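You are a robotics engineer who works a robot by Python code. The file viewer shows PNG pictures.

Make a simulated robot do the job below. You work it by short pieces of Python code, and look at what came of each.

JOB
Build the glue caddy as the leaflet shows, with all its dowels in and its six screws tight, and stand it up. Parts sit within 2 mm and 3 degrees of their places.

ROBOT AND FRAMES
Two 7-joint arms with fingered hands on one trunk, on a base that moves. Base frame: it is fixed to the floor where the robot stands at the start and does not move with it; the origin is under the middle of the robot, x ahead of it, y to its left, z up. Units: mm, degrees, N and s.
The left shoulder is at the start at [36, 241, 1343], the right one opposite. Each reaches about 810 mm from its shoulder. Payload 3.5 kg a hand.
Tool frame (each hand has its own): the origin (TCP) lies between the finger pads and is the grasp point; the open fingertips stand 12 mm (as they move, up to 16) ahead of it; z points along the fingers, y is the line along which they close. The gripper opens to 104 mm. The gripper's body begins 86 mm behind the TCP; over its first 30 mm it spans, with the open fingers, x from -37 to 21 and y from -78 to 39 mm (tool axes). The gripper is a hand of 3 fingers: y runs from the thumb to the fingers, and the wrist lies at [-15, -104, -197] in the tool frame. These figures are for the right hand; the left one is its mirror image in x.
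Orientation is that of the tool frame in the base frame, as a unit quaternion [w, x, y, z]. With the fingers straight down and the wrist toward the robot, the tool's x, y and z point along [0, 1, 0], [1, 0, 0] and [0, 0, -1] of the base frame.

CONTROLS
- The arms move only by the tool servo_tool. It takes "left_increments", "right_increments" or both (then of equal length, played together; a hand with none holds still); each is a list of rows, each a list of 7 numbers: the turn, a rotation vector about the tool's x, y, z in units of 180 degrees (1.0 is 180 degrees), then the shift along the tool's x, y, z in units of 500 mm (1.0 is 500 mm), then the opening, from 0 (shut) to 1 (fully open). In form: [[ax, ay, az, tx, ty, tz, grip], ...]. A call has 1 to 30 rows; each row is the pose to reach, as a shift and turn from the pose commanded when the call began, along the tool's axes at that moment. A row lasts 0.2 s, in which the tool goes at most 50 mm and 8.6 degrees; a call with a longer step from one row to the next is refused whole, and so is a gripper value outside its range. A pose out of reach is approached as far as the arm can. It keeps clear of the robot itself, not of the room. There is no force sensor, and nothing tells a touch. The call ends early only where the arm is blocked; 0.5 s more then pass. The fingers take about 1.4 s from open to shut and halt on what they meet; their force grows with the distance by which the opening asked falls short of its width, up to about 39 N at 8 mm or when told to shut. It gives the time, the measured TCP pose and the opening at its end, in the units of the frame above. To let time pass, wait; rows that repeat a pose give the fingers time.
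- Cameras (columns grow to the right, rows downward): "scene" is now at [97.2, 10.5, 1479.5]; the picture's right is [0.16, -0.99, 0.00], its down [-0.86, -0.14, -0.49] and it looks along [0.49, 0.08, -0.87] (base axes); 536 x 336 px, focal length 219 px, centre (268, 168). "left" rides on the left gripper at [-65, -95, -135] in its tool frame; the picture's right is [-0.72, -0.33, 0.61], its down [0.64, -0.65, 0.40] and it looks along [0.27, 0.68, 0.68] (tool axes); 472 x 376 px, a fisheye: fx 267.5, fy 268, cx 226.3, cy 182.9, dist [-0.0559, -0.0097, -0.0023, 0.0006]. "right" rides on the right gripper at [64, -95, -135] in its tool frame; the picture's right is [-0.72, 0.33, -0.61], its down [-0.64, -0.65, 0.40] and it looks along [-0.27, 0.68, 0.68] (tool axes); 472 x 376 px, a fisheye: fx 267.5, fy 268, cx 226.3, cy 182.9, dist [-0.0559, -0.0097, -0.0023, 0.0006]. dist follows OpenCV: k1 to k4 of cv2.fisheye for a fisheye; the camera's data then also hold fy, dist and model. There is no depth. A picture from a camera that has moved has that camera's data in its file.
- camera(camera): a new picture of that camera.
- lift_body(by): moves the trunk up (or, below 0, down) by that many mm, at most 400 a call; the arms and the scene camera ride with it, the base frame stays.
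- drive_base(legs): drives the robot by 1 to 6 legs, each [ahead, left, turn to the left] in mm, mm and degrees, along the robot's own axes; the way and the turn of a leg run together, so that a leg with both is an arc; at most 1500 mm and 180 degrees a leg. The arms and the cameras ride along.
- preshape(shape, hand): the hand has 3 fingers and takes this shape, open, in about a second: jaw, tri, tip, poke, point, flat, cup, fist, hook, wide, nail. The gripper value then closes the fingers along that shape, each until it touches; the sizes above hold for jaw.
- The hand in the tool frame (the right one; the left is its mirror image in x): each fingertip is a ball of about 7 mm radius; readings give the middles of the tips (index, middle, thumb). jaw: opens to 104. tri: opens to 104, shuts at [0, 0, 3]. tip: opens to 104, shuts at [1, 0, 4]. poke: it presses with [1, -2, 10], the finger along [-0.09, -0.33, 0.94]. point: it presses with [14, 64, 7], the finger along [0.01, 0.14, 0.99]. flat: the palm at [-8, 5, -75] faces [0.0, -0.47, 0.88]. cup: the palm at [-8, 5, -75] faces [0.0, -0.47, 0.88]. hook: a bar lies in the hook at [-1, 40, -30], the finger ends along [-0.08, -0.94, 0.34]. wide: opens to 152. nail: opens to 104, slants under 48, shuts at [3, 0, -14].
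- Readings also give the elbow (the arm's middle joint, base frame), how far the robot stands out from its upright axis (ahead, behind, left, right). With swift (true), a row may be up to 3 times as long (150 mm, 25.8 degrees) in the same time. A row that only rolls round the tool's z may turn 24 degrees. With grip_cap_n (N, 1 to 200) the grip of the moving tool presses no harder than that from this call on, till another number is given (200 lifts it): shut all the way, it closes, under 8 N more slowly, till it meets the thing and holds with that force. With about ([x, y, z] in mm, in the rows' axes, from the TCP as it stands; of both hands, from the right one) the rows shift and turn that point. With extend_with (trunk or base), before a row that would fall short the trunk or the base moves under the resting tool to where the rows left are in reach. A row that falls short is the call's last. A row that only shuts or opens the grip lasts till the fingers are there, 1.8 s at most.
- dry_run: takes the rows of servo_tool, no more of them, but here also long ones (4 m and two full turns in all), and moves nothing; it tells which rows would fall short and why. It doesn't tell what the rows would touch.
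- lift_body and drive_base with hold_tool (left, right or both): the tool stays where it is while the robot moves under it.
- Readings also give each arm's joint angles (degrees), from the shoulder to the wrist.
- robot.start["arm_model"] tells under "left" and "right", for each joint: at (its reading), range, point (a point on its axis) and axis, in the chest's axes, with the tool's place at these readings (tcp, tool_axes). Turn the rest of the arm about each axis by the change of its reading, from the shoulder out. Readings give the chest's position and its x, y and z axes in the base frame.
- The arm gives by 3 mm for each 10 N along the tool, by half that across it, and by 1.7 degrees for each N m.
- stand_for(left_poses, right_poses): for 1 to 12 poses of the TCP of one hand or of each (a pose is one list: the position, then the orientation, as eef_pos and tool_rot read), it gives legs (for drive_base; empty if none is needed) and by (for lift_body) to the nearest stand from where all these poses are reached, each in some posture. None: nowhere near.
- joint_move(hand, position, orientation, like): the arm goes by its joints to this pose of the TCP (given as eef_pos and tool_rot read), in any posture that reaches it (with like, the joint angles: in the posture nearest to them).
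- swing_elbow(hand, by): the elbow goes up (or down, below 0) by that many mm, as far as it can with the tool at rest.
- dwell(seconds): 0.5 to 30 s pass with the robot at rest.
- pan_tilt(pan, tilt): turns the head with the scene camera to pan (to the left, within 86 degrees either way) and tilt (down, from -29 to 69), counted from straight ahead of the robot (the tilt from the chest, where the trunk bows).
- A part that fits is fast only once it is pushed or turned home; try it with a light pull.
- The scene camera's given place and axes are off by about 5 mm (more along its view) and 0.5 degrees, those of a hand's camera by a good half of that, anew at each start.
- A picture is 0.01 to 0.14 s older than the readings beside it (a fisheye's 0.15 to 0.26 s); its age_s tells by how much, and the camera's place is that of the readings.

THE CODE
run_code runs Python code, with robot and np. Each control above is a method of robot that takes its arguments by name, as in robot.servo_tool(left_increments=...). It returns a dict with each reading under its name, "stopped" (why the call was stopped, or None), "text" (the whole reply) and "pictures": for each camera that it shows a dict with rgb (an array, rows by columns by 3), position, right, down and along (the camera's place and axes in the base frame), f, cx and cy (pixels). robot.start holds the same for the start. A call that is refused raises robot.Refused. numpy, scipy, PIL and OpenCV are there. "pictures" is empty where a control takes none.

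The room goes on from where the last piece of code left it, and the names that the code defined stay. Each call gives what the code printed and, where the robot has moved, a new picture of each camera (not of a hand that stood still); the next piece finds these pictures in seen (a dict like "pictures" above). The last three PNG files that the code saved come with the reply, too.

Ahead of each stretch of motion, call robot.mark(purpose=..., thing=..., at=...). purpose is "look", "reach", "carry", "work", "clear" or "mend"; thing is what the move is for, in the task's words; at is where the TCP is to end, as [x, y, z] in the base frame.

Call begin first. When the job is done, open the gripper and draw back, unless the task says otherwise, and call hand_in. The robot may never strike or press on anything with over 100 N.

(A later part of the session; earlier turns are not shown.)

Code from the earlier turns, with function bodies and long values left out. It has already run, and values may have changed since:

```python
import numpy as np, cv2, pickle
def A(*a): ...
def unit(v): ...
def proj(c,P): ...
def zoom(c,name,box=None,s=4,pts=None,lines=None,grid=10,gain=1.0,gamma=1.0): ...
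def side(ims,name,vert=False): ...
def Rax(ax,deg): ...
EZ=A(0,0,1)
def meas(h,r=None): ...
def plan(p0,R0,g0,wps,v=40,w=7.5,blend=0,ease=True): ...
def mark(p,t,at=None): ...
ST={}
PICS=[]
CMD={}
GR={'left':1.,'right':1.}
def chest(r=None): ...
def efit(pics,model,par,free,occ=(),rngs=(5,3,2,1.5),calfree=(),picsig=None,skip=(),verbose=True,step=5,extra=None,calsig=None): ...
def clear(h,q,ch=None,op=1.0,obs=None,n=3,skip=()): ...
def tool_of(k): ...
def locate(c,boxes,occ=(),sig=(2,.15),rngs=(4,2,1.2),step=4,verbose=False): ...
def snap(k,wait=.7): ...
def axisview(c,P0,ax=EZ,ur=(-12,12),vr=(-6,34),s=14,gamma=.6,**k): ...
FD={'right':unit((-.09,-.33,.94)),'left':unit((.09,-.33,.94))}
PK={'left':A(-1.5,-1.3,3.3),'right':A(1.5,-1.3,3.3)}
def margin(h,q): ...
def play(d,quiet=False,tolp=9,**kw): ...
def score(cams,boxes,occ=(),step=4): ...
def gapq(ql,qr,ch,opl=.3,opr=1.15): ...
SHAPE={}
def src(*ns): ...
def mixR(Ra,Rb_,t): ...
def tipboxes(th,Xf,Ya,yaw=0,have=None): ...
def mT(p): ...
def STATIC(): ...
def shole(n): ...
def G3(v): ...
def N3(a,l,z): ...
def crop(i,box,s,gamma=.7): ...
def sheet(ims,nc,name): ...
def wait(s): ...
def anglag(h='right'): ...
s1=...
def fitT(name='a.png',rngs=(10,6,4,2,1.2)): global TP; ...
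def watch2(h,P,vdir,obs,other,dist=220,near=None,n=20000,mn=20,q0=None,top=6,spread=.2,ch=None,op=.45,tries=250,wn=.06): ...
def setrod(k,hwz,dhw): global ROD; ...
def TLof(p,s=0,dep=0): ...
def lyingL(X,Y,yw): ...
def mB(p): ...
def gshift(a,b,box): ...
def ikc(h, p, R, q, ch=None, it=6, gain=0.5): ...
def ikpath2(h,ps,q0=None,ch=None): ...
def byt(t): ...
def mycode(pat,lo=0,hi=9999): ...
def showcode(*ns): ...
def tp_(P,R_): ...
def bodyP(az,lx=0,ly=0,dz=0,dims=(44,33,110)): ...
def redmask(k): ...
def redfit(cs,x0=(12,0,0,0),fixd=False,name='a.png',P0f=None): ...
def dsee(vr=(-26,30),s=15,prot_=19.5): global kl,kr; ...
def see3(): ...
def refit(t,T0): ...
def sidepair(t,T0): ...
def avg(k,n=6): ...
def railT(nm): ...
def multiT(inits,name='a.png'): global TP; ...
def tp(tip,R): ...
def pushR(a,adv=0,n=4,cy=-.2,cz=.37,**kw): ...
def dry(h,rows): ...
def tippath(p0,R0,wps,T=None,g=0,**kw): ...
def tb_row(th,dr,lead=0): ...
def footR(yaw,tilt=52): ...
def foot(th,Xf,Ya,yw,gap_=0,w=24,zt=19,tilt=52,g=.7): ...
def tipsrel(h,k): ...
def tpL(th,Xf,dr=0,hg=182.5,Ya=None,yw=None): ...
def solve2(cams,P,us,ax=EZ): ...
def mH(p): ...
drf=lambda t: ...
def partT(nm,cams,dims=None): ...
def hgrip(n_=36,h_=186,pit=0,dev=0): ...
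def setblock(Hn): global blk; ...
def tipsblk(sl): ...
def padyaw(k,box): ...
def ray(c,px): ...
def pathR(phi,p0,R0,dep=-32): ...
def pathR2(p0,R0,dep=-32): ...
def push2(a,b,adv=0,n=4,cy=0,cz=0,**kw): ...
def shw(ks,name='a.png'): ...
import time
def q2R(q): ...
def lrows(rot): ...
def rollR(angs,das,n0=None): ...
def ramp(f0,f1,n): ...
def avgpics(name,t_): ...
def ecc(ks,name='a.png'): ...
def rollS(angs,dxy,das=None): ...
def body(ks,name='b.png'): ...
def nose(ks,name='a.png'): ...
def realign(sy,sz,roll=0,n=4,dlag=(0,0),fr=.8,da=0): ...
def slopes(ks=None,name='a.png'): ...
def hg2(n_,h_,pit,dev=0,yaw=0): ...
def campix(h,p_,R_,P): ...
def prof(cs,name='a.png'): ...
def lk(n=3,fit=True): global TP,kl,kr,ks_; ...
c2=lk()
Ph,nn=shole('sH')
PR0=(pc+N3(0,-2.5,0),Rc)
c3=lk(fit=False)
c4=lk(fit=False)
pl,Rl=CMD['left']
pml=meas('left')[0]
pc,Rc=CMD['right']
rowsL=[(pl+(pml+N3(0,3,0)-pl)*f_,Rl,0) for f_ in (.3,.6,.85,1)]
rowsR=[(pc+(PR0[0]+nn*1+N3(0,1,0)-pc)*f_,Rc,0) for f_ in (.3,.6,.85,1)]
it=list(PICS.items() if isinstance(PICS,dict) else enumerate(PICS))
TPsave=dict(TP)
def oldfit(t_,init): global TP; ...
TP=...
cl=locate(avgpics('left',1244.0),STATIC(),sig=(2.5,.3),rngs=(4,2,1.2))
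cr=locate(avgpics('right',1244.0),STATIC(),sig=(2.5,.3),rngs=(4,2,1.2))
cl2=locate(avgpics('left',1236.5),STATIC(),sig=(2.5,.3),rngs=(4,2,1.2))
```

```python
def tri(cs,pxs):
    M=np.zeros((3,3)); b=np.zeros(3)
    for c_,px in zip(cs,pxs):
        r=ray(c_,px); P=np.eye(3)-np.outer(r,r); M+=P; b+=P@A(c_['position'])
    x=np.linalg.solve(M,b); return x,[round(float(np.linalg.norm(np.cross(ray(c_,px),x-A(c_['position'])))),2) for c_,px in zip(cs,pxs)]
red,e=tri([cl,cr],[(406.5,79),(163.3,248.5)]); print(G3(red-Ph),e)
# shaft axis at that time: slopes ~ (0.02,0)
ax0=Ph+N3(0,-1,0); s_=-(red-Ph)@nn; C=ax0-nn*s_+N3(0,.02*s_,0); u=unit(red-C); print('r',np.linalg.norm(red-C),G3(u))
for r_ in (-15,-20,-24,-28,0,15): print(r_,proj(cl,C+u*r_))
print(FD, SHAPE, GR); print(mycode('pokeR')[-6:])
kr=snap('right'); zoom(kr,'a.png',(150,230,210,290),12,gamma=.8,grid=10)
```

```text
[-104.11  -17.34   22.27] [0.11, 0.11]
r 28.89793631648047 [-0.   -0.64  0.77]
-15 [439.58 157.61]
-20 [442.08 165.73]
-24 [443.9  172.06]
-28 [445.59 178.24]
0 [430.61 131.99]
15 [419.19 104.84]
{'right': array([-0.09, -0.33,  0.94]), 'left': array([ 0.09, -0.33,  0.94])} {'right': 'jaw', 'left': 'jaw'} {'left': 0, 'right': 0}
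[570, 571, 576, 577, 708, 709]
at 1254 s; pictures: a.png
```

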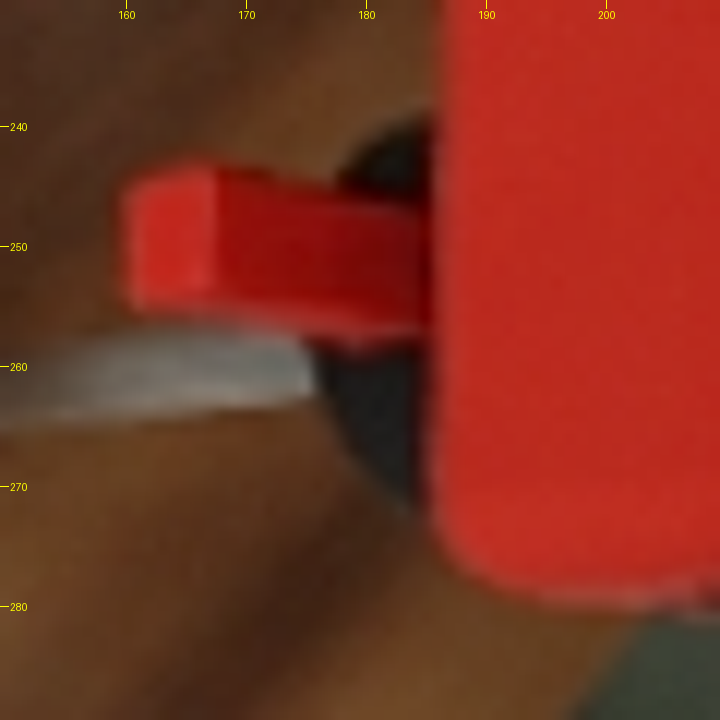

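```python
TPsave=dict(TP)
try:
    for t_ in (1170.5,1171.7,1175.9,1177.8,1182.8,1184.6,1187.0,1188.7): cs_=oldfit(t_,dict(Xf=459 if t_<1180 else 463,Ya=-420,yw=3.5,th=90))
finally: TP=TPsave
for i,c_ in it:
    if c_['name']=='left' and 1161<c_['t']<1193 and i in (1368,1373,1377,1379,1381,1383,1385,1387,1389,1391,1396,1418): print(c_['t'],G3(A(c_['left_eef_pos'])-Ph).round(1),c_['left_fingertips'])
```

```text
1170.5 2 0.64 {'th': 90.0, 'Xf': 457.9, 'Ya': -421.5, 'yw': 4.3}
score [  0.66 779.  ]
handle shift h,w,n [-1.07 -0.52  0.02] turn [-0.05  0.29  0.19]
1171.7 2 0.63 {'th': 90.0, 'Xf': 459.6, 'Ya': -420.0, 'yw': 3.9}
score [  0.66 787.  ]
handle shift h,w,n [-0.9  -0.77 -0.32] turn [-0.09  0.34  0.91]
1175.9 2 0.61 {'th': 90.0, 'Xf': 460.0, 'Ya': -419.2, 'yw': 3.8}
score [  0.65 791.  ]
handle shift h,w,n [-0.72 -0.96 -0.64] turn [-0.18  0.36  1.66]
1177.8 2 0.61 {'th': 90.0, 'Xf': 459.9, 'Ya': -419.2, 'yw': 3.9}
score [  0.65 789.  ]
handle shift h,w,n [-0.77 -1.   -0.25] turn [-0.13  0.4   1.8 ]
1182.8 2 0.58 {'th': 90.0, 'Xf': 462.9, 'Ya': -417.8, 'yw': 3.5}
score [  0.63 804.  ]
handle shift h,w,n [-1.03 -1.14 -0.13] turn [-0.29  0.46  1.82]
1184.6 2 0.59 {'th': 90.0, 'Xf': 463.2, 'Ya': -417.9, 'yw': 3.4}
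score [  0.64 804.  ]
handle shift h,w,n [-0.95 -1.07 -0.67] turn [-0.14  0.29  1.87]
1187.0 2 0.59 {'th': 90.0, 'Xf': 463.4, 'Ya': -417.7, 'yw': 3.3}
score [  0.64 802.  ]
handle shift h,w,n [-0.89 -1.06 -0.37] turn [-0.16  0.33  1.92]
1188.7 3 0.59 {'th': 90.0, 'Xf': 463.3, 'Ya': -417.9, 'yw': 3.3}
score [   0.63 1031.  ]
handle shift h,w,n [-0.49 -1.06 -0.2 ] turn [-0.19  0.25  1.96]
1167.3 [-132.9  -29.    -5.8] [[-5.5, 10.4, 3.7], [10.8, 10.0, 3.4], [0.1, -16.0, 1.3]]
1169.3 [-132.9  -29.1   -5.8] [[-5.5, 10.4, 3.7], [10.8, 10.0, 3.4], [0.1, -16.0, 1.3]]
1170.5 [-133.2  -29.2   -5.8] [[-5.5, 10.4, 3.7], [10.8, 10.0, 3.4], [0.1, -16.0, 1.3]]
1171.7 [-131.8  -27.7   -6.6] [[-4.9, 10.2, 4.3], [10.8, 10.0, 3.4], [1.4, -15.6, 2.0]]
1175.9 [-131.7  -27.3   -6.5] [[-6.2, 11.6, 4.2], [10.8, 11.2, 3.1], [1.9, -15.5, 1.8]]
1177.8 [-131.6  -27.3   -6.5] [[-6.2, 11.6, 4.2], [10.8, 11.2, 3.1], [1.9, -15.5, 1.8]]
1182.8 [-131.7  -26.6   -5.5] [[-6.2, 11.6, 4.2], [15.2, 10.8, 3.9], [3.9, -15.0, 1.5]]
1184.6 [-131.8  -26.8   -5.5] [[-6.2, 11.6, 4.2], [15.2, 10.8, 3.9], [3.9, -15.0, 1.5]]
1187.0 [-132.1  -26.7   -5.4] [[-6.2, 11.6, 4.2], [15.6, 11.3, 4.7], [5.3, -14.7, 1.4]]
1188.7 [-132.3  -26.7   -5.4] [[-6.2, 11.6, 4.2], [15.6, 11.3, 4.7], [5.3, -14.7, 1.4]]
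1189.9 [-130.5  -27.7   -3.9] [[-6.2, 11.6, 4.2], [15.7, 12.1, 4.5], [7.2, -14.8, 2.4]]
1192.4 [-133.7  -29.4   -6.7] [[-5.8, 10.0, 3.4], [14.9, 10.1, 4.0], [4.0, -15.7, 1.2]]
at 1254 s; pictures: none, as the robot has not moved
```

```python
cams=fitT(name=None,rngs=(4,2,1.2)); kr,kl,ks_=cams; Ph,nn=shole('sH'); tb=tipboxes(90,TP['Xf'],TP['Ya'],TP['yw']); VOL=tool_of(kl)[0]-meas('left')[0]
p0,R0=tool_of(cr); p1,R1=tool_of(kr); redT=R0.T@(red-p0); uT=R0.T@u; print(redT,uT)
red1=p1+R1@redT; u1=R1@uT; print(G3(red1-Ph),G3(u1),proj(kr,red1))
NEST=A([2.5,1.7,8.5])
pl,Rl=CMD['left']; qr=A(ST['r']['right_joint angles'])
for rol,pit in ((28,0),(28,-15),(20,-10),(35,-10),(28,10)):
    R_=Rax(nn,rol)@hg2(0,0,pit)[1]; pt=red1+nn*1.5-R_@NEST-VOL
    rows=plan(pl,Rl,.45,[(pl+EZ*62-nn*25,mixR(Rl,R_,.2),.45),(pl+EZ*85-nn*130,mixR(Rl,R_,.7),0),(pt+u1*28,R_,0),(pt+u1*12,R_,0)],v=30,w=7,blend=12)
    rr=ikpath2('left',rows+[(pt-u1*7,R_,0)]); w_={}
    for r_,ro in zip(rr[3:],rows[3:]+rows[-1:]):
        for d_,a_,b_ in clear('left',r_[0],None,ro[2],tb,n=3): w_[(a_,b_)]=min(d_,w_.get((a_,b_),999))
    print(rol,pit,len(rows),dry('left',rows+[(pt-u1*7,R_,0)]),rr[-1][0].round(),round(margin('left',rr[-1][0])),sorted((v,k_) for k_,v in w_.items())[:3],gapq(rr[-1][0],qr,chest(),0,.3)[:3],campix('left',pt+u1*12+VOL,R_,Ph)[0].round())
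```

```text
0.61 {'th': 90.2, 'Xf': 629.7, 'Ya': -389.1, 'yw': -0.2}
TCP h,w,n [171.35  -2.62 121.84] tips [[167.3, -12.8, 118.4], [175.0, -12.9, 132.2], [170.1, 13.4, 124.3]] y axis [ 0.01 -1.   -0.  ]
[ 17.67 -15.34  33.73] [ 0.8  -0.59 -0.14]
[-105.83  -22.06   22.12] [ 0.   -0.63  0.78] [163.45 248.54]
28 0 12 ok [ 95.  24. -85.  78.  92. -86. -22.] 29 [(39, ('fing', 'side')), (39, ('thumb', 'handle')), (45, ('fing', 'handle'))] [(32, 'thumb', 'thumb'), (42, 'fing', 'thumb'), (59, 'palm', 'thumb')] [185. 317.]
28 -15 12 ok [ 96.  28. -87.  93.  80. -81. -18.] 34 [(37, ('fing', 'side')), (38, ('thumb', 'handle')), (44, ('fing', 'handle'))] [(24, 'thumb', 'thumb'), (33, 'fing', 'thumb'), (44, 'palm', 'thumb')] [213. 313.]
20 -10 12 ok [ 92.  32. -81.  93.  84. -78. -20.] 37 [(37, ('thumb', 'handle')), (40, ('fing', 'side')), (44, ('thumb', 'side'))] [(26, 'thumb', 'thumb'), (35, 'fing', 'thumb'), (49, 'palm', 'thumb')] [204. 320.]
35 -10 12 ok [ 98.  22. -90.  84.  85. -86. -20.] 29 [(35, ('fing', 'side')), (39, ('thumb', 'handle')), (44, ('fing', 'handle'))] [(27, 'thumb', 'thumb'), (37, 'fing', 'thumb'), (50, 'palm', 'thumb')] [203. 310.]
28 10 12 ok [ 94.  20. -83.  66.  97. -91. -25.] 24 [(39, ('thumb', 'handle')), (40, ('fing', 'side')), (46, ('fing', 'handle'))] [(38, 'thumb', 'thumb'), (48, 'fing', 'thumb'), (68, 'palm', 'thumb')] [167. 318.]
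at 1254 s; pictures: scene
```

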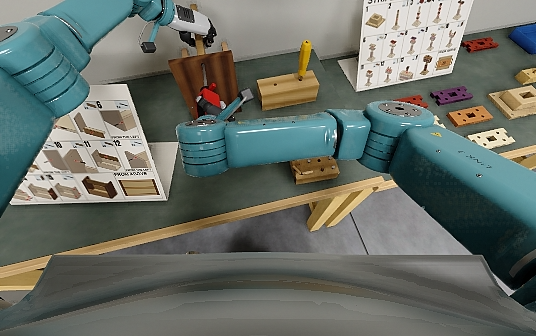

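```python
R_=Rax(nn,28)@hg2(0,0,0)[1]; pt=red1+nn*1.5-R_@NEST-VOL
rows=[(pl,Rl,.3),(pl+EZ*6,Rl,.45)]+plan(pl+EZ*6,Rl,.45,[(pl+EZ*62-nn*25,mixR(Rl,R_,.2),.45),(pl+EZ*85-nn*130,mixR(Rl,R_,.7),0),(pt+u1*28,R_,0),(pt+u1*12,R_,0)],v=28,w=7,blend=12)
assert dry('left',rows)=='ok'
mark('mend','driver',pt)
play({'left':rows})
kl=locate(snap('left'),STATIC(),sig=(2.5,.3),rngs=(7,4,2,1.2)); kr=locate(snap('right'),STATIC(),sig=(2.5,.3),rngs=(7,4,2,1.2))
pv,Rv_=tool_of(kl); tipsL=pv+A(ST['r']['left_fingertips'])@Rv_.T; p1,R1=tool_of(kr); red1=p1+R1@redT; u1=R1@uT
print(ST['r']['left_fingertips'],G3(pv+Rv_@NEST-red1),G3(u1),ST['r']['right_fingertips'])
side([zoom(kl,None,(150,180,330,360),4.5,gamma=.8,grid=20,pts=[red1,*tipsL]),zoom(kr,None,(110,200,210,300),8,gamma=.8,grid=20,pts=[red1,*tipsL])],'a.png')
```

```text
left bench [ 526.62 -422.62 1038.8 ] off [2.88 0.31 2.89] ang [ 0.19 -0.16 -0.04] open 0.0 q [110.8, 19.0, -108.0, 73.8, 110.8, -73.5, -25.8] elbow [ 400. -186. 1291.]
t 1258.8 robot bench [ -11.12 -405.01] head 3.4 chest z 1231.5 stopped None
[[-6.4, -0.3, 2.9], [11.0, 2.6, 3.2], [1.3, 1.6, 1.4]] [ 4.32 -8.05 13.66] [-0.   -0.63  0.77] [[10.6, 13.7, 1.9], [-8.4, 24.9, 2.6], [-23.2, -24.5, -2.1]]
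at 1260 s; pictures: scene, left, a.png
```

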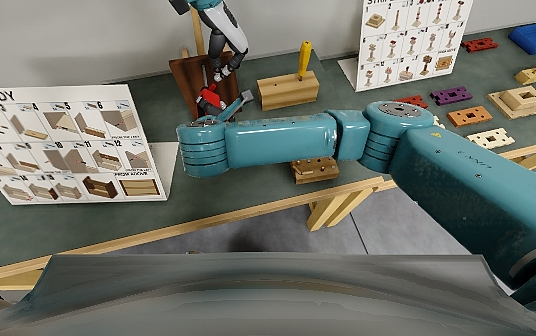

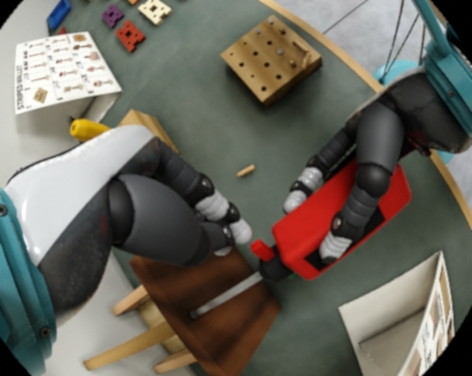

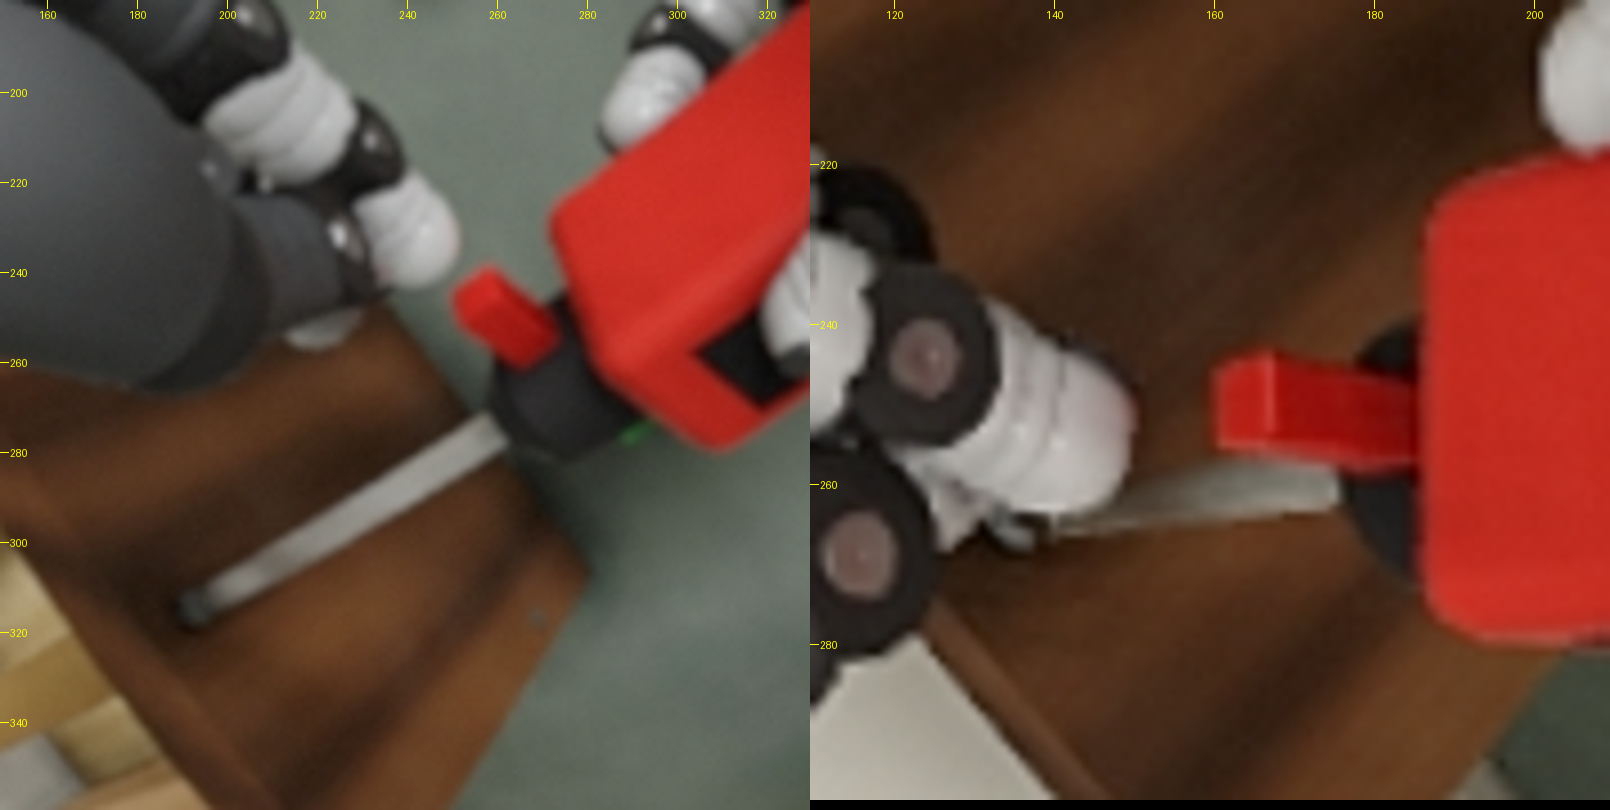

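```python
red1,e1=tri([kl,kr],[(255,243.5),(163.5,250)]); ball,e2=tri([kl,kr],[(241,233),(141,255)])
v1=np.cross(nn,u1); d_=ball-red1; d2=tipsL[0]-red1
print(e1,e2,[d_@nn,d_@v1,d_@u1],[d2@nn,d2@v1,d2@u1])
dm=(d_+d2)/2; pl,Rl=CMD['left']; lagl=meas('left')[0]-pl
p_a=pl-(nn*(dm@nn)+v1*(dm@v1))+lagl*.3; gap_=dm@u1-7; print(gap_)
rows=[((pl+p_a)/2-u1*2,Rl,0),(p_a-u1*(gap_-6),Rl,0),(p_a-u1*(gap_-2),Rl,0)]
mark('mend','driver',p_a-u1*(gap_+6))
play({'left':rows},quiet=True)
def tabsee(name='a.png'):
    global kl,kr
    kl=locate(snap('left'),STATIC(),sig=(2.5,.3),rngs=(7,4,2,1.2)); kr=locate(snap('right'),STATIC(),sig=(2.5,.3),rngs=(7,4,2,1.2))
    print(ST['r']['t'],'Llag',G3(meas('left')[0]-CMD['left'][0]),'Rlag',G3(meas('right')[0]-CMD['right'][0]),anglag(),ST['r']['left_fingertips'],ST['r']['right_fingertips'])
    side([zoom(kl,None,(160,200,310,330),6,gamma=.8,grid=20),zoom(kr,None,(120,210,210,290),10,gamma=.8,grid=20)],name)
tabsee()
```

```text
[0.68, 0.68] [0.29, 0.29] [np.float64(-3.5104296411767275), np.float64(-4.523072836545565), np.float64(21.100760592530577)] [np.float64(-4.576355118951649), np.float64(-4.11320972312809), np.float64(21.34786846729903)]
14.224314529914803
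1261.2 Llag [2.87 0.49 2.62] Rlag [-3.52  3.76 -2.11] [-0.65  0.62  0.93] [[-6.1, -1.4, 1.9], [9.1, 3.2, 2.7], [1.8, 3.7, 0.5]] [[10.6, 13.7, 1.9], [-8.4, 24.9, 2.6], [-23.2, -24.5, -2.1]]
at 1263 s; pictures: scene, left, a.png
```

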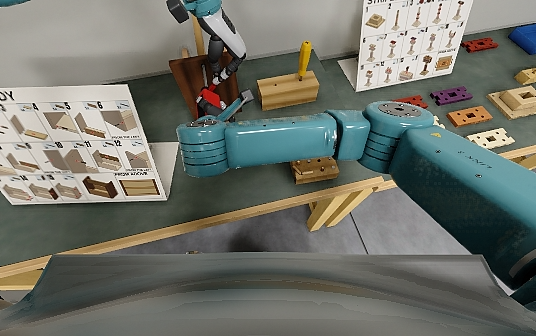

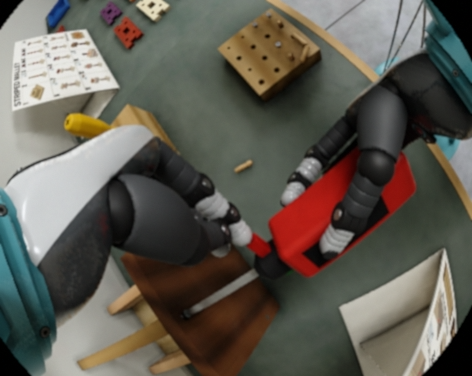

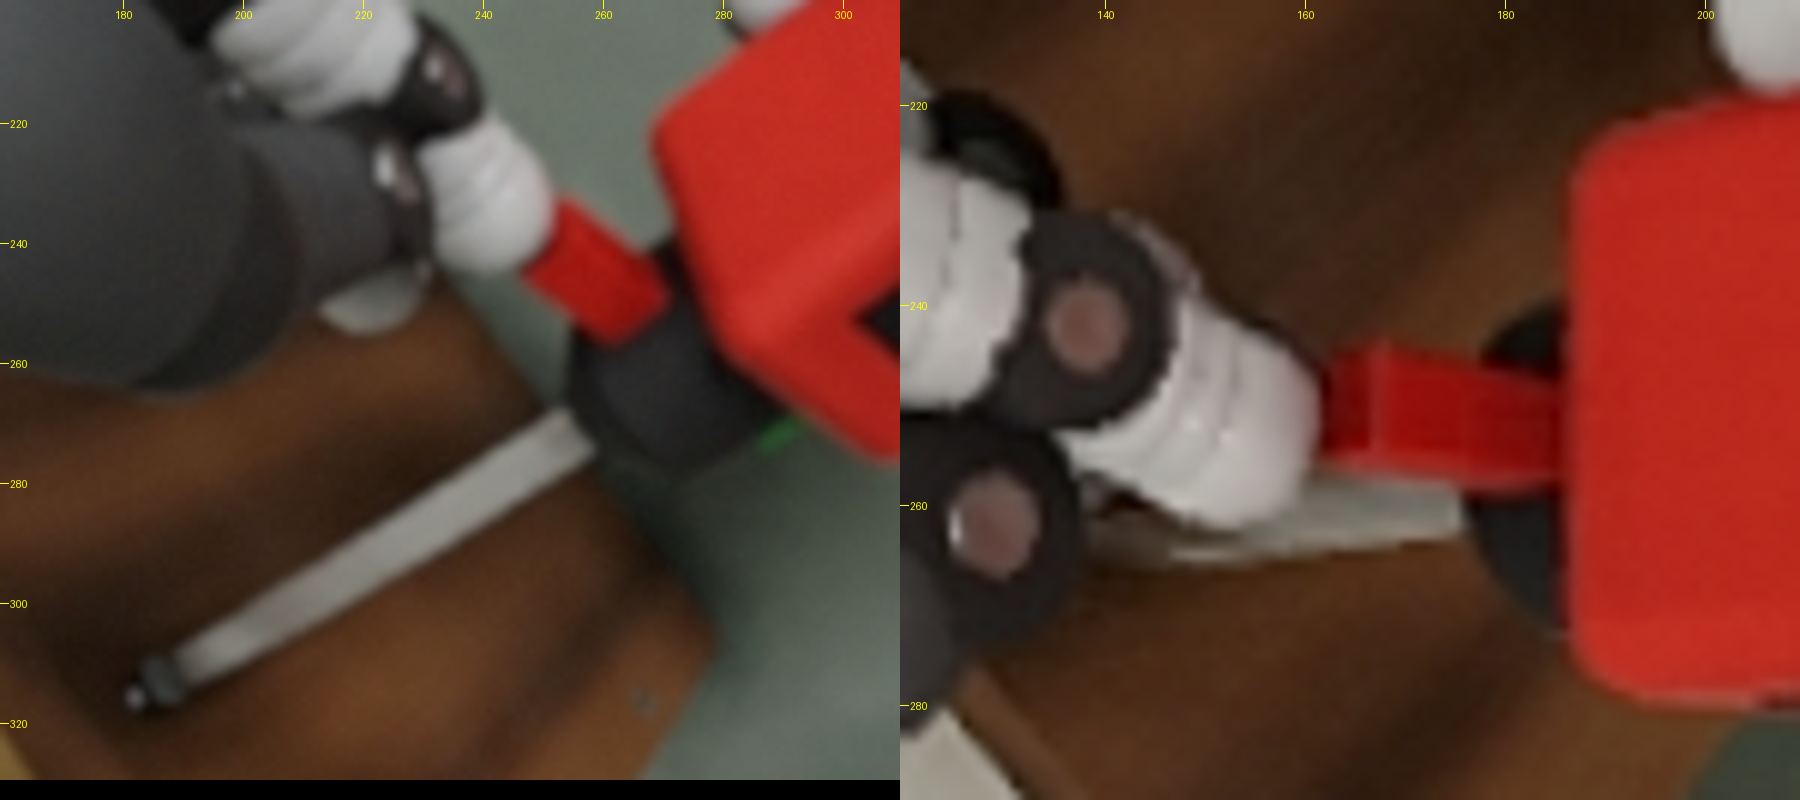

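```python
pl,Rl=CMD['left']
play({'left':[(pl-u1*x,Rl,0) for x in (3.5,7,9.5)]},quiet=True); tabsee()
```

```text
1265.1 Llag [ 1.52 -1.77  1.37] Rlag [-3.62  3.79 -2.11] [-0.6   0.54  0.76] [[-5.9, -3.3, 1.9], [13.6, -0.1, 3.2], [2.0, 8.8, -2.3]] [[10.6, 13.7, 1.9], [-8.7, 24.0, 3.5], [-23.2, -24.5, -2.1]]
at 1266 s; pictures: scene, left, a.png
```

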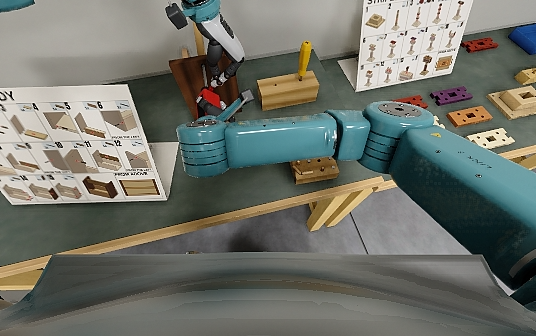

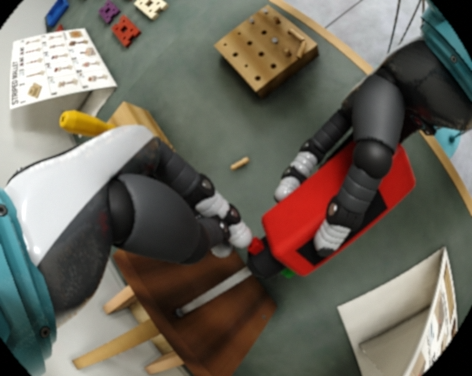

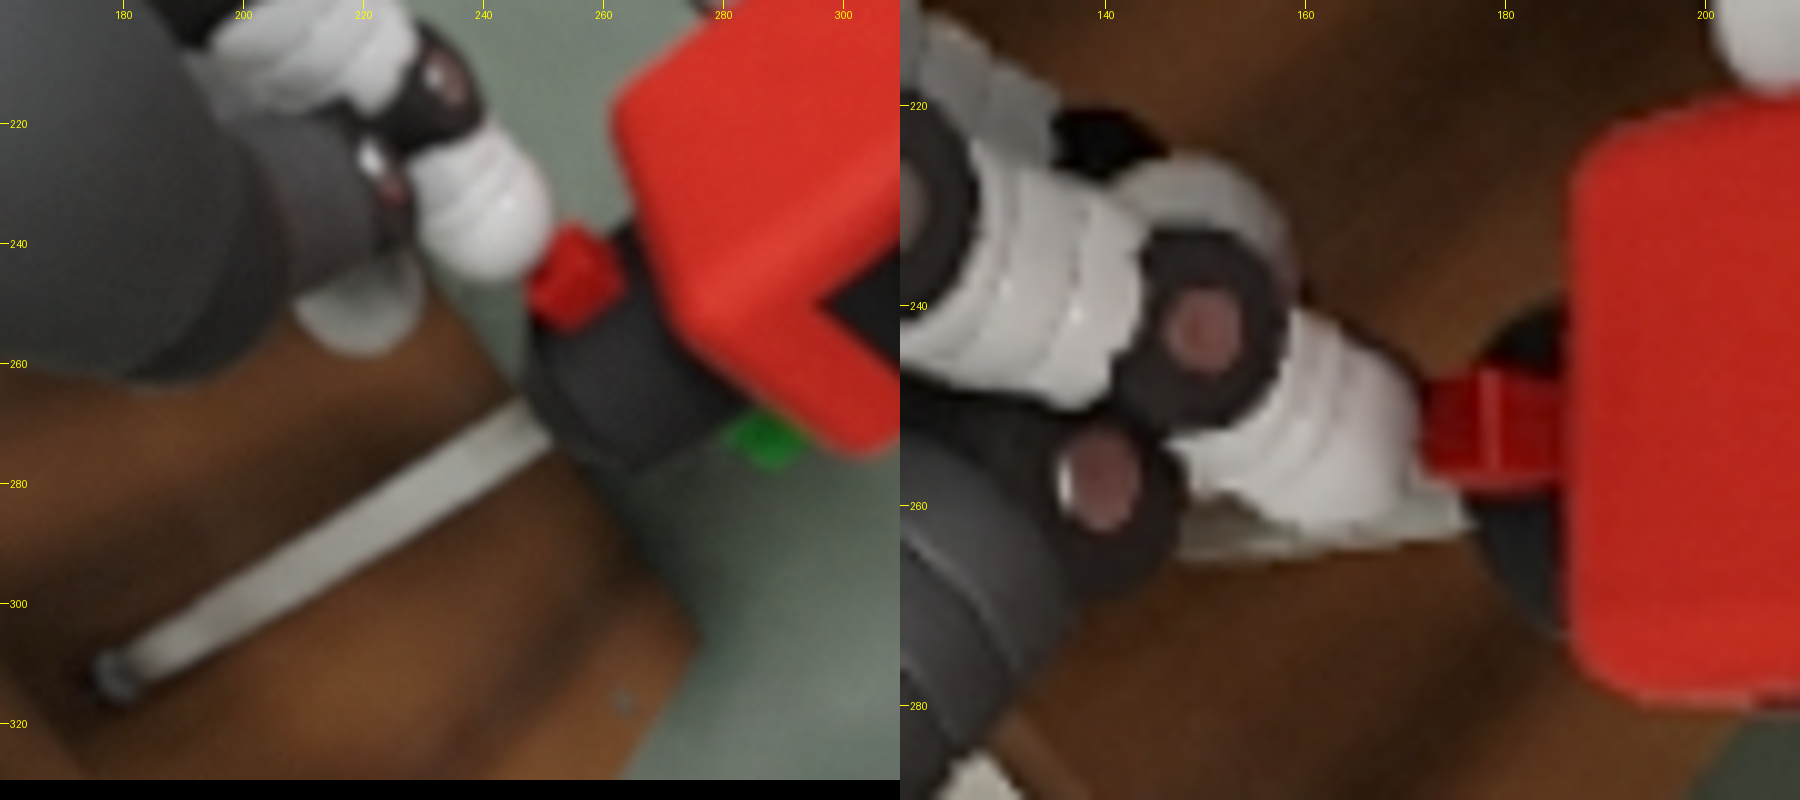

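```python
pl,Rl=CMD['left']; pc,Rc=CMD['right']; PR0=(pc,Rc); MR0=meas('right')[0]
play({'left':[(pl+u1*8,Rl,.05),(pl+u1*20+EZ*3,Rl,.1),(pl+u1*28+EZ*8,Rl,.1)]},quiet=True)
def prow(a,cy=-.25,cz=.22): return (PR0[0]+N3(a,cy*a,cz*a),PR0[1],0)
mark('mend','screw',pc)
play({'right':[prow(a) for a in (7,13,15,15,15,15,15,15)]},quiet=True,tolp=40)
s1=(snap('right'),snap('left')); print(ST['r']['t'],G3(meas('right')[0]-CMD['right'][0]),G3(meas('right')[0]-MR0),anglag(),ST['r']['right_fingertips'])
play({'right':[prow(a) for a in (8,2,-1)]},quiet=True,tolp=40)
tabsee()
side([crop(s1[1],(150,150,400,350),3,.8),crop(s1[0],(110,170,330,320),4,.8)],'b.png')
```

```text
STOPPED stopped in row 8 (right hand): the arm was blocked; the commanded pose is now the measured one
right bench [ 483.24 -409.55 1010.1 ] off [0. 0. 0.] ang [0. 0. 0.] open 24.7 q [68.0, -2.6, -89.5, 102.6, 9.2, -95.0, -110.8] elbow [ 258. -676. 1090.]
t 1269.8 robot bench [ -10.93 -407.06] head 3.4 chest z 1229.3 stopped stopped in row 8 (right hand): the arm was blocked; the commanded pose is now the measured one
Traceback (most recent call last):
  File "code715", line 5, in <module>
    play({'right':[prow(a) for a in (7,13,15,15,15,15,15,15)]},quiet=True,tolp=40)
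    ~~~~^^^^^^^^^^^^^^^^^^^^^^^^^^^^^^^^^^^^^^^^^^^^^^^^^^^^^^^^^^^^^^^^^^^^^^^^^^
  File "code118", line 5, in play
    r=_play0(d,quiet=quiet,**kw)
RuntimeError: stopped
at 1270 s; pictures: scene, right, left
```

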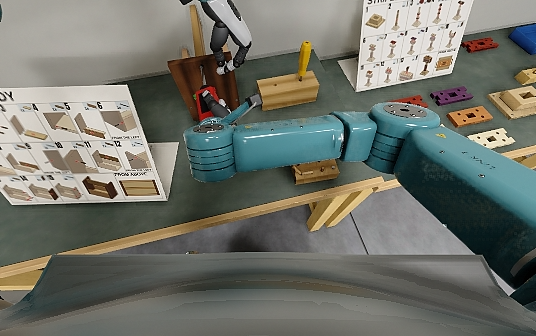

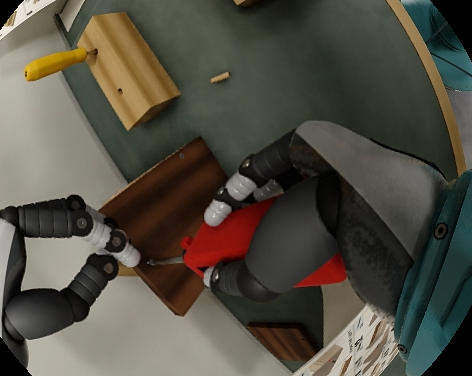

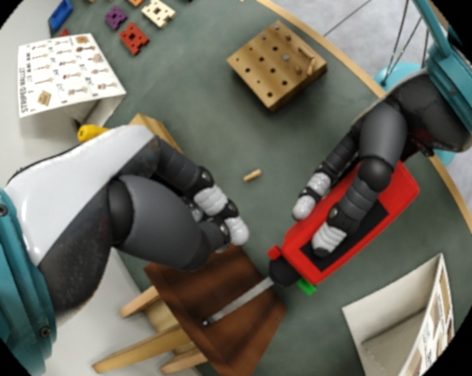

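```python
print(ST['r']['text'][:400]); tabsee('b.png')
cams=fitT(name=None,rngs=(4,2,1.2)); kr,kl,ks_=cams; Ph,nn=shole('sH'); cams=[avg(c_,3) for c_ in cams]; kr,kl,ks_=cams; _=partT('handle',cams)
ims=[]
for c_ in (kr,kl,ks_):
    im,u_=axisview(c_,Ph,-nn,ur=(-14,14),vr=(-5,93),s=10,lines=[A([Ph,Ph-nn*100])]); ims.append(im); print(G3(u_),end=' ')
ims.append(crop(kl,(280,130,430,300),5,.8)); side(ims,'a.png')
```

```text
t: 1269.8
left_eef_pos: [635.5, -253.7, 1048.1]
left_tool_rot: [-0.241, 0.959, 0.145, -0.035]
left_opening: 5.5
left_shape: jaw
left_fingertips: [[-5.9, -3.3, -2.0], [11.1, 4.3, 0.1], [0.6, 9.7, -5.5]]
left_joint angles: [110.5, 17.3, -106.2, 70.8, 110.8, -75.6, -26.5]
left_elbow: [442.7, -62.9, 1294.3]
right_eef_pos: [583.6, -246.3, 1010.1]
right_tool_rot: [-0.55, 0.637, -0.316, 0.438]
right_open
1269.8 Llag [ 1.95 -1.96  1.2 ] Rlag [0. 0. 0.] [0. 0. 0.] [[-5.9, -3.3, -2.0], [11.1, 4.3, 0.1], [0.6, 9.7, -5.5]] [[7.0, 11.0, 1.5], [-12.6, 24.7, 3.1], [-10.9, -25.9, 0.3]]
0.63 {'th': 90.1, 'Xf': 629.3, 'Ya': -385.7, 'yw': -1.0}
TCP h,w,n [ 250.53  -48.59 -103.06] tips [[253.8, -46.7, -109.0], [248.5, -52.2, -91.9], [250.8, -59.7, -102.4]] y axis [-0.47 -0.88  0.01]
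score [  0.67 873.  ]
handle shift h,w,n [-0.22  0.45  0.27] turn [0.17 0.18 1.44]
[-0.    0.82  0.57] [-0.    0.99  0.13] [-0.    0.99  0.16]
at 1275 s; pictures: b.png, a.png
```

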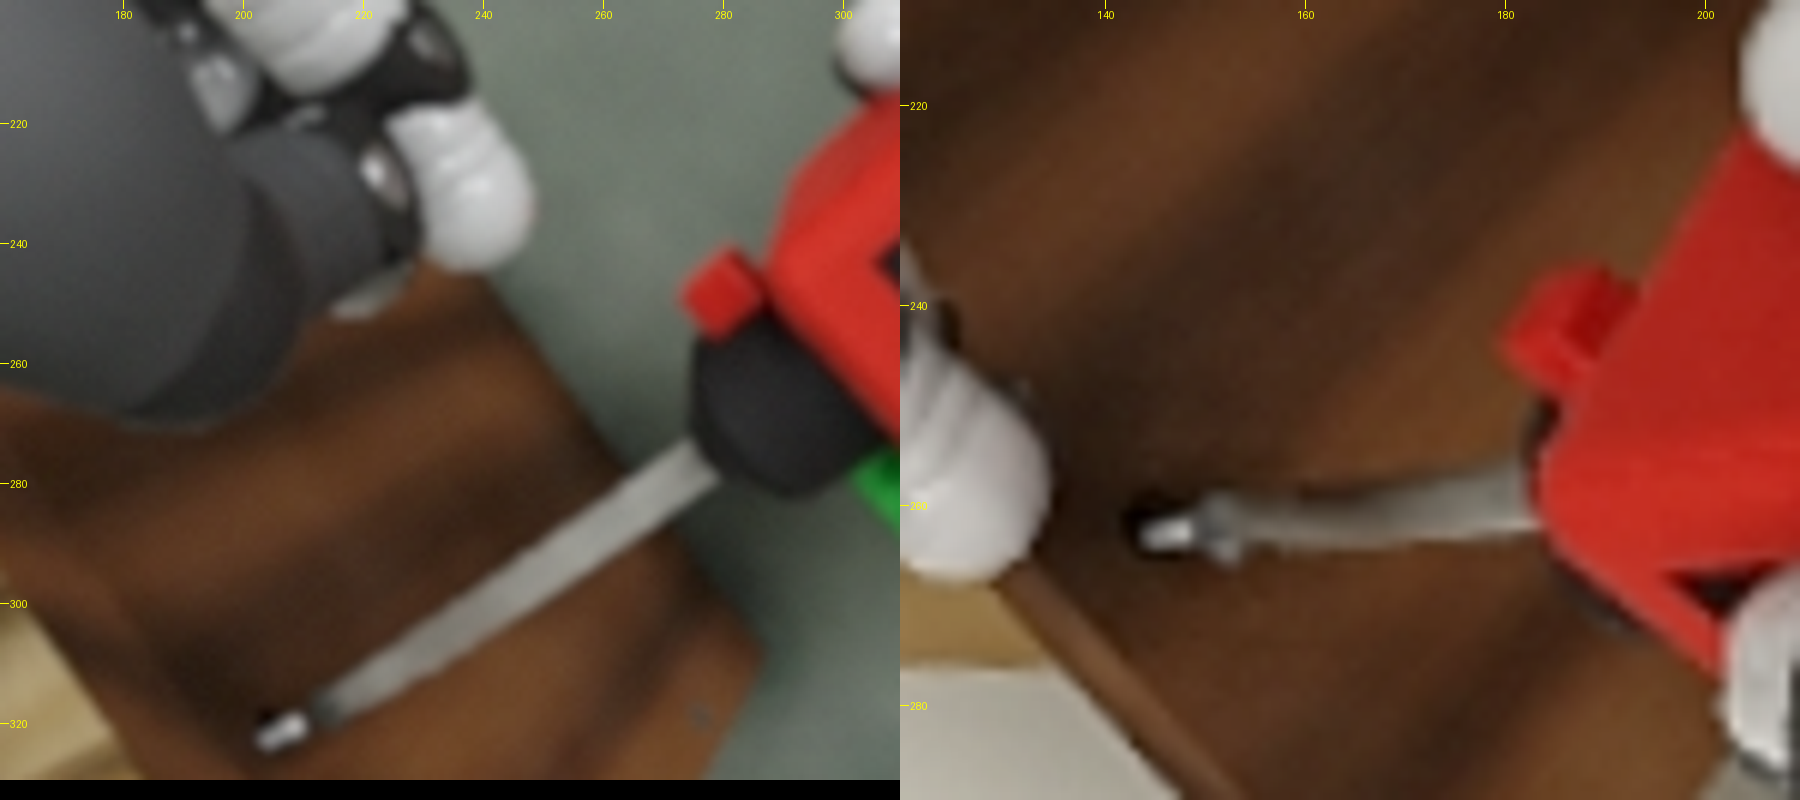

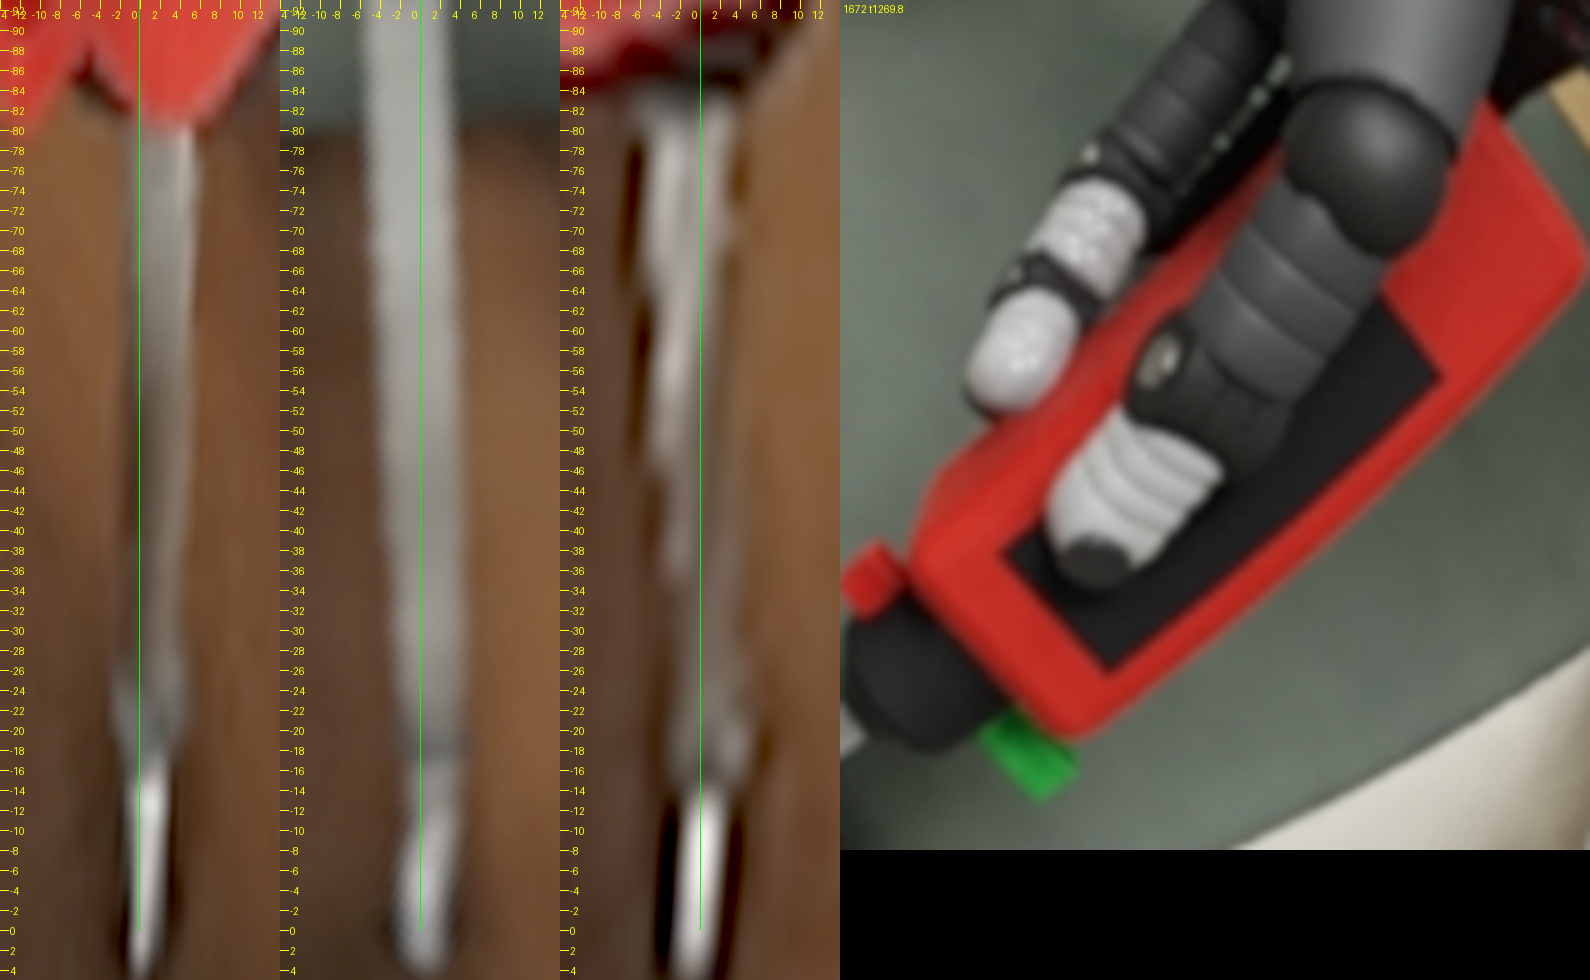

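```python
t0_=snap('right')['t']; time.sleep(1.); kr=snap('right'); kl=snap('left'); print(t0_,kr['t'],kr['right_fingertips'],kl['left_fingertips'],G3(A(kr['right_eef_pos'])-CMD['right'][0]))
kl=locate(kl,STATIC(),sig=(2.5,.3),rngs=(7,4,2,1.2)); kr=locate(kr,STATIC(),sig=(2.5,.3),rngs=(7,4,2,1.2))
red1,e1=tri([kl,kr],[(277,247.5),(183.5,243.5)]); print(G3(red1-Ph),e1)
s_=-(red1-Ph)@nn; C=Ph-nn*s_+N3(0,-1,3); u1=unit(red1-C); print(np.linalg.norm(red1-C),G3(u1))
for r_ in (-24,-28,-31,-34): print(r_,proj(kl,C+u1*r_))
side([zoom(kl,None,(260,230,330,305),11,gamma=.8,grid=10),zoom(kr,None,(135,190,245,300),7.5,gamma=.8,grid=10)],'a.png')
```

```text
1269.8 1269.8 [[7.0, 11.0, 1.5], [-12.6, 24.7, 3.1], [-10.9, -25.9, 0.3]] [[-5.9, -3.3, -2.0], [11.1, 4.3, 0.1], [0.6, 9.7, -5.5]] [0. 0. 0.]
[-109.54  -21.83   12.5 ] [1.06, 1.06]
22.896853415768252 [-0.   -0.91  0.42]
-24 [310.92 281.83]
-28 [313.36 284.33]
-31 [315.15 286.17]
-34 [316.92 287.97]
at 1278 s; pictures: a.png
```

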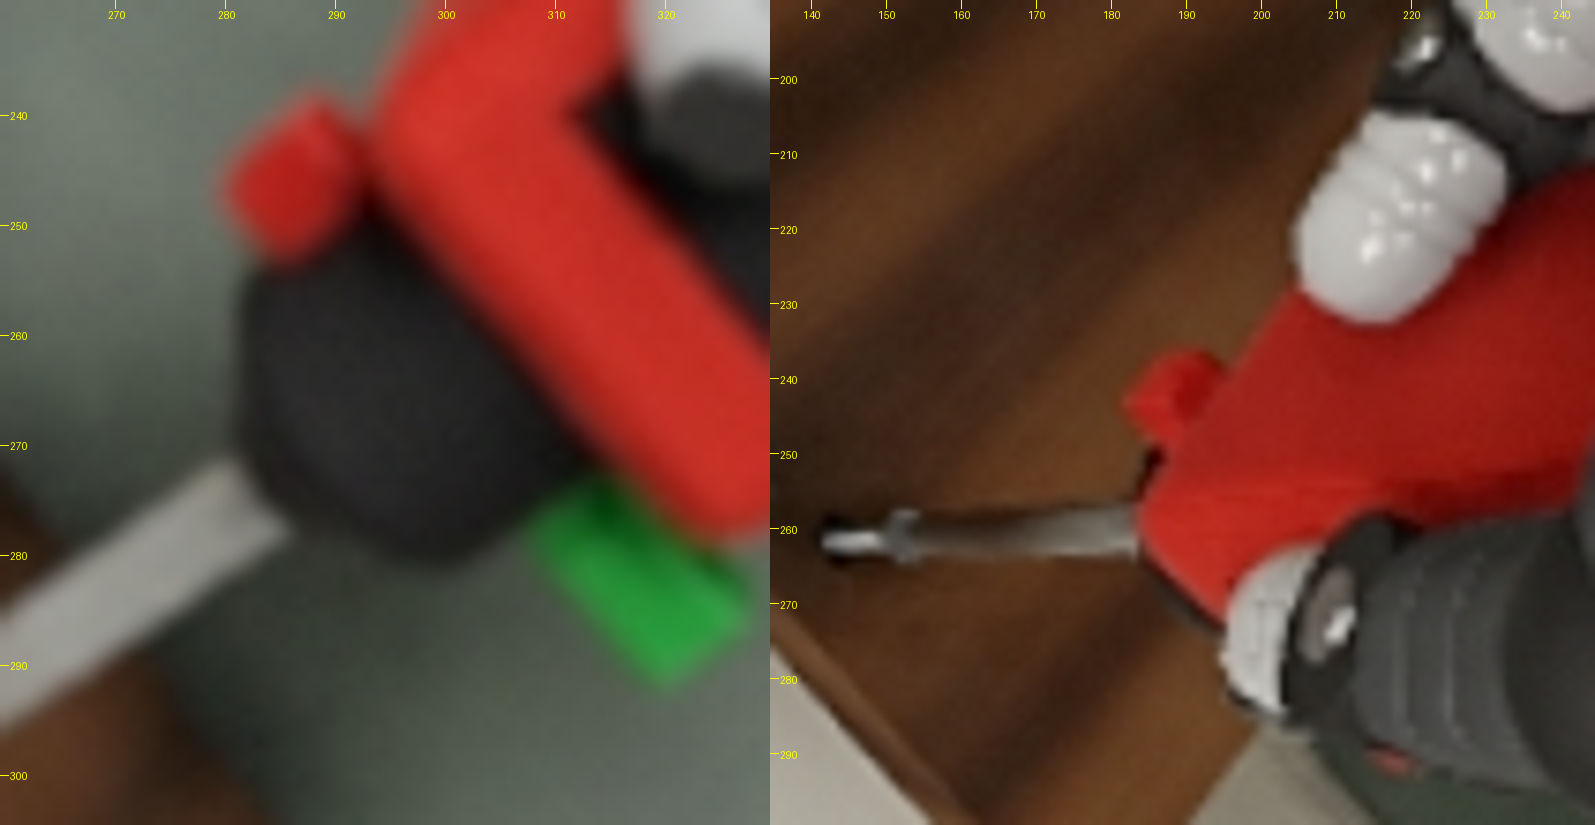

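```python
m0={h:meas(h)[0] for h in ('left','right')}
wait(.5); print({h:G3(meas(h)[0]-m0[h]) for h in m0},ST['r']['t'],ST['r']['right_fingertips'],ST['r']['left_fingertips'],anglag())
a1=(snap('right'),snap('left')); time.sleep(.7); a2=(snap('right'),snap('left'))
sheet([crop(a1[1],(190,230,340,335),6,.8),crop(a2[1],(190,230,340,335),6,.8),crop(a1[0],(135,230,225,290),10,.8),crop(a2[0],(135,230,225,290),10,.8)],2,'a.png')
```

```text
{'left': array([-2.  , -1.49,  1.1 ]), 'right': array([-5.96,  0.3 ,  0.  ])} 1280.9 [[4.9, 2.8, -1.6], [-11.2, 22.6, 3.0], [-5.0, -26.5, 1.6]] [[-5.9, -3.3, -2.0], [11.1, 4.3, 0.1], [0.6, 9.7, -5.5]] [-0.11  0.16  0.34]
at 1282 s; pictures: scene, right, a.png
```

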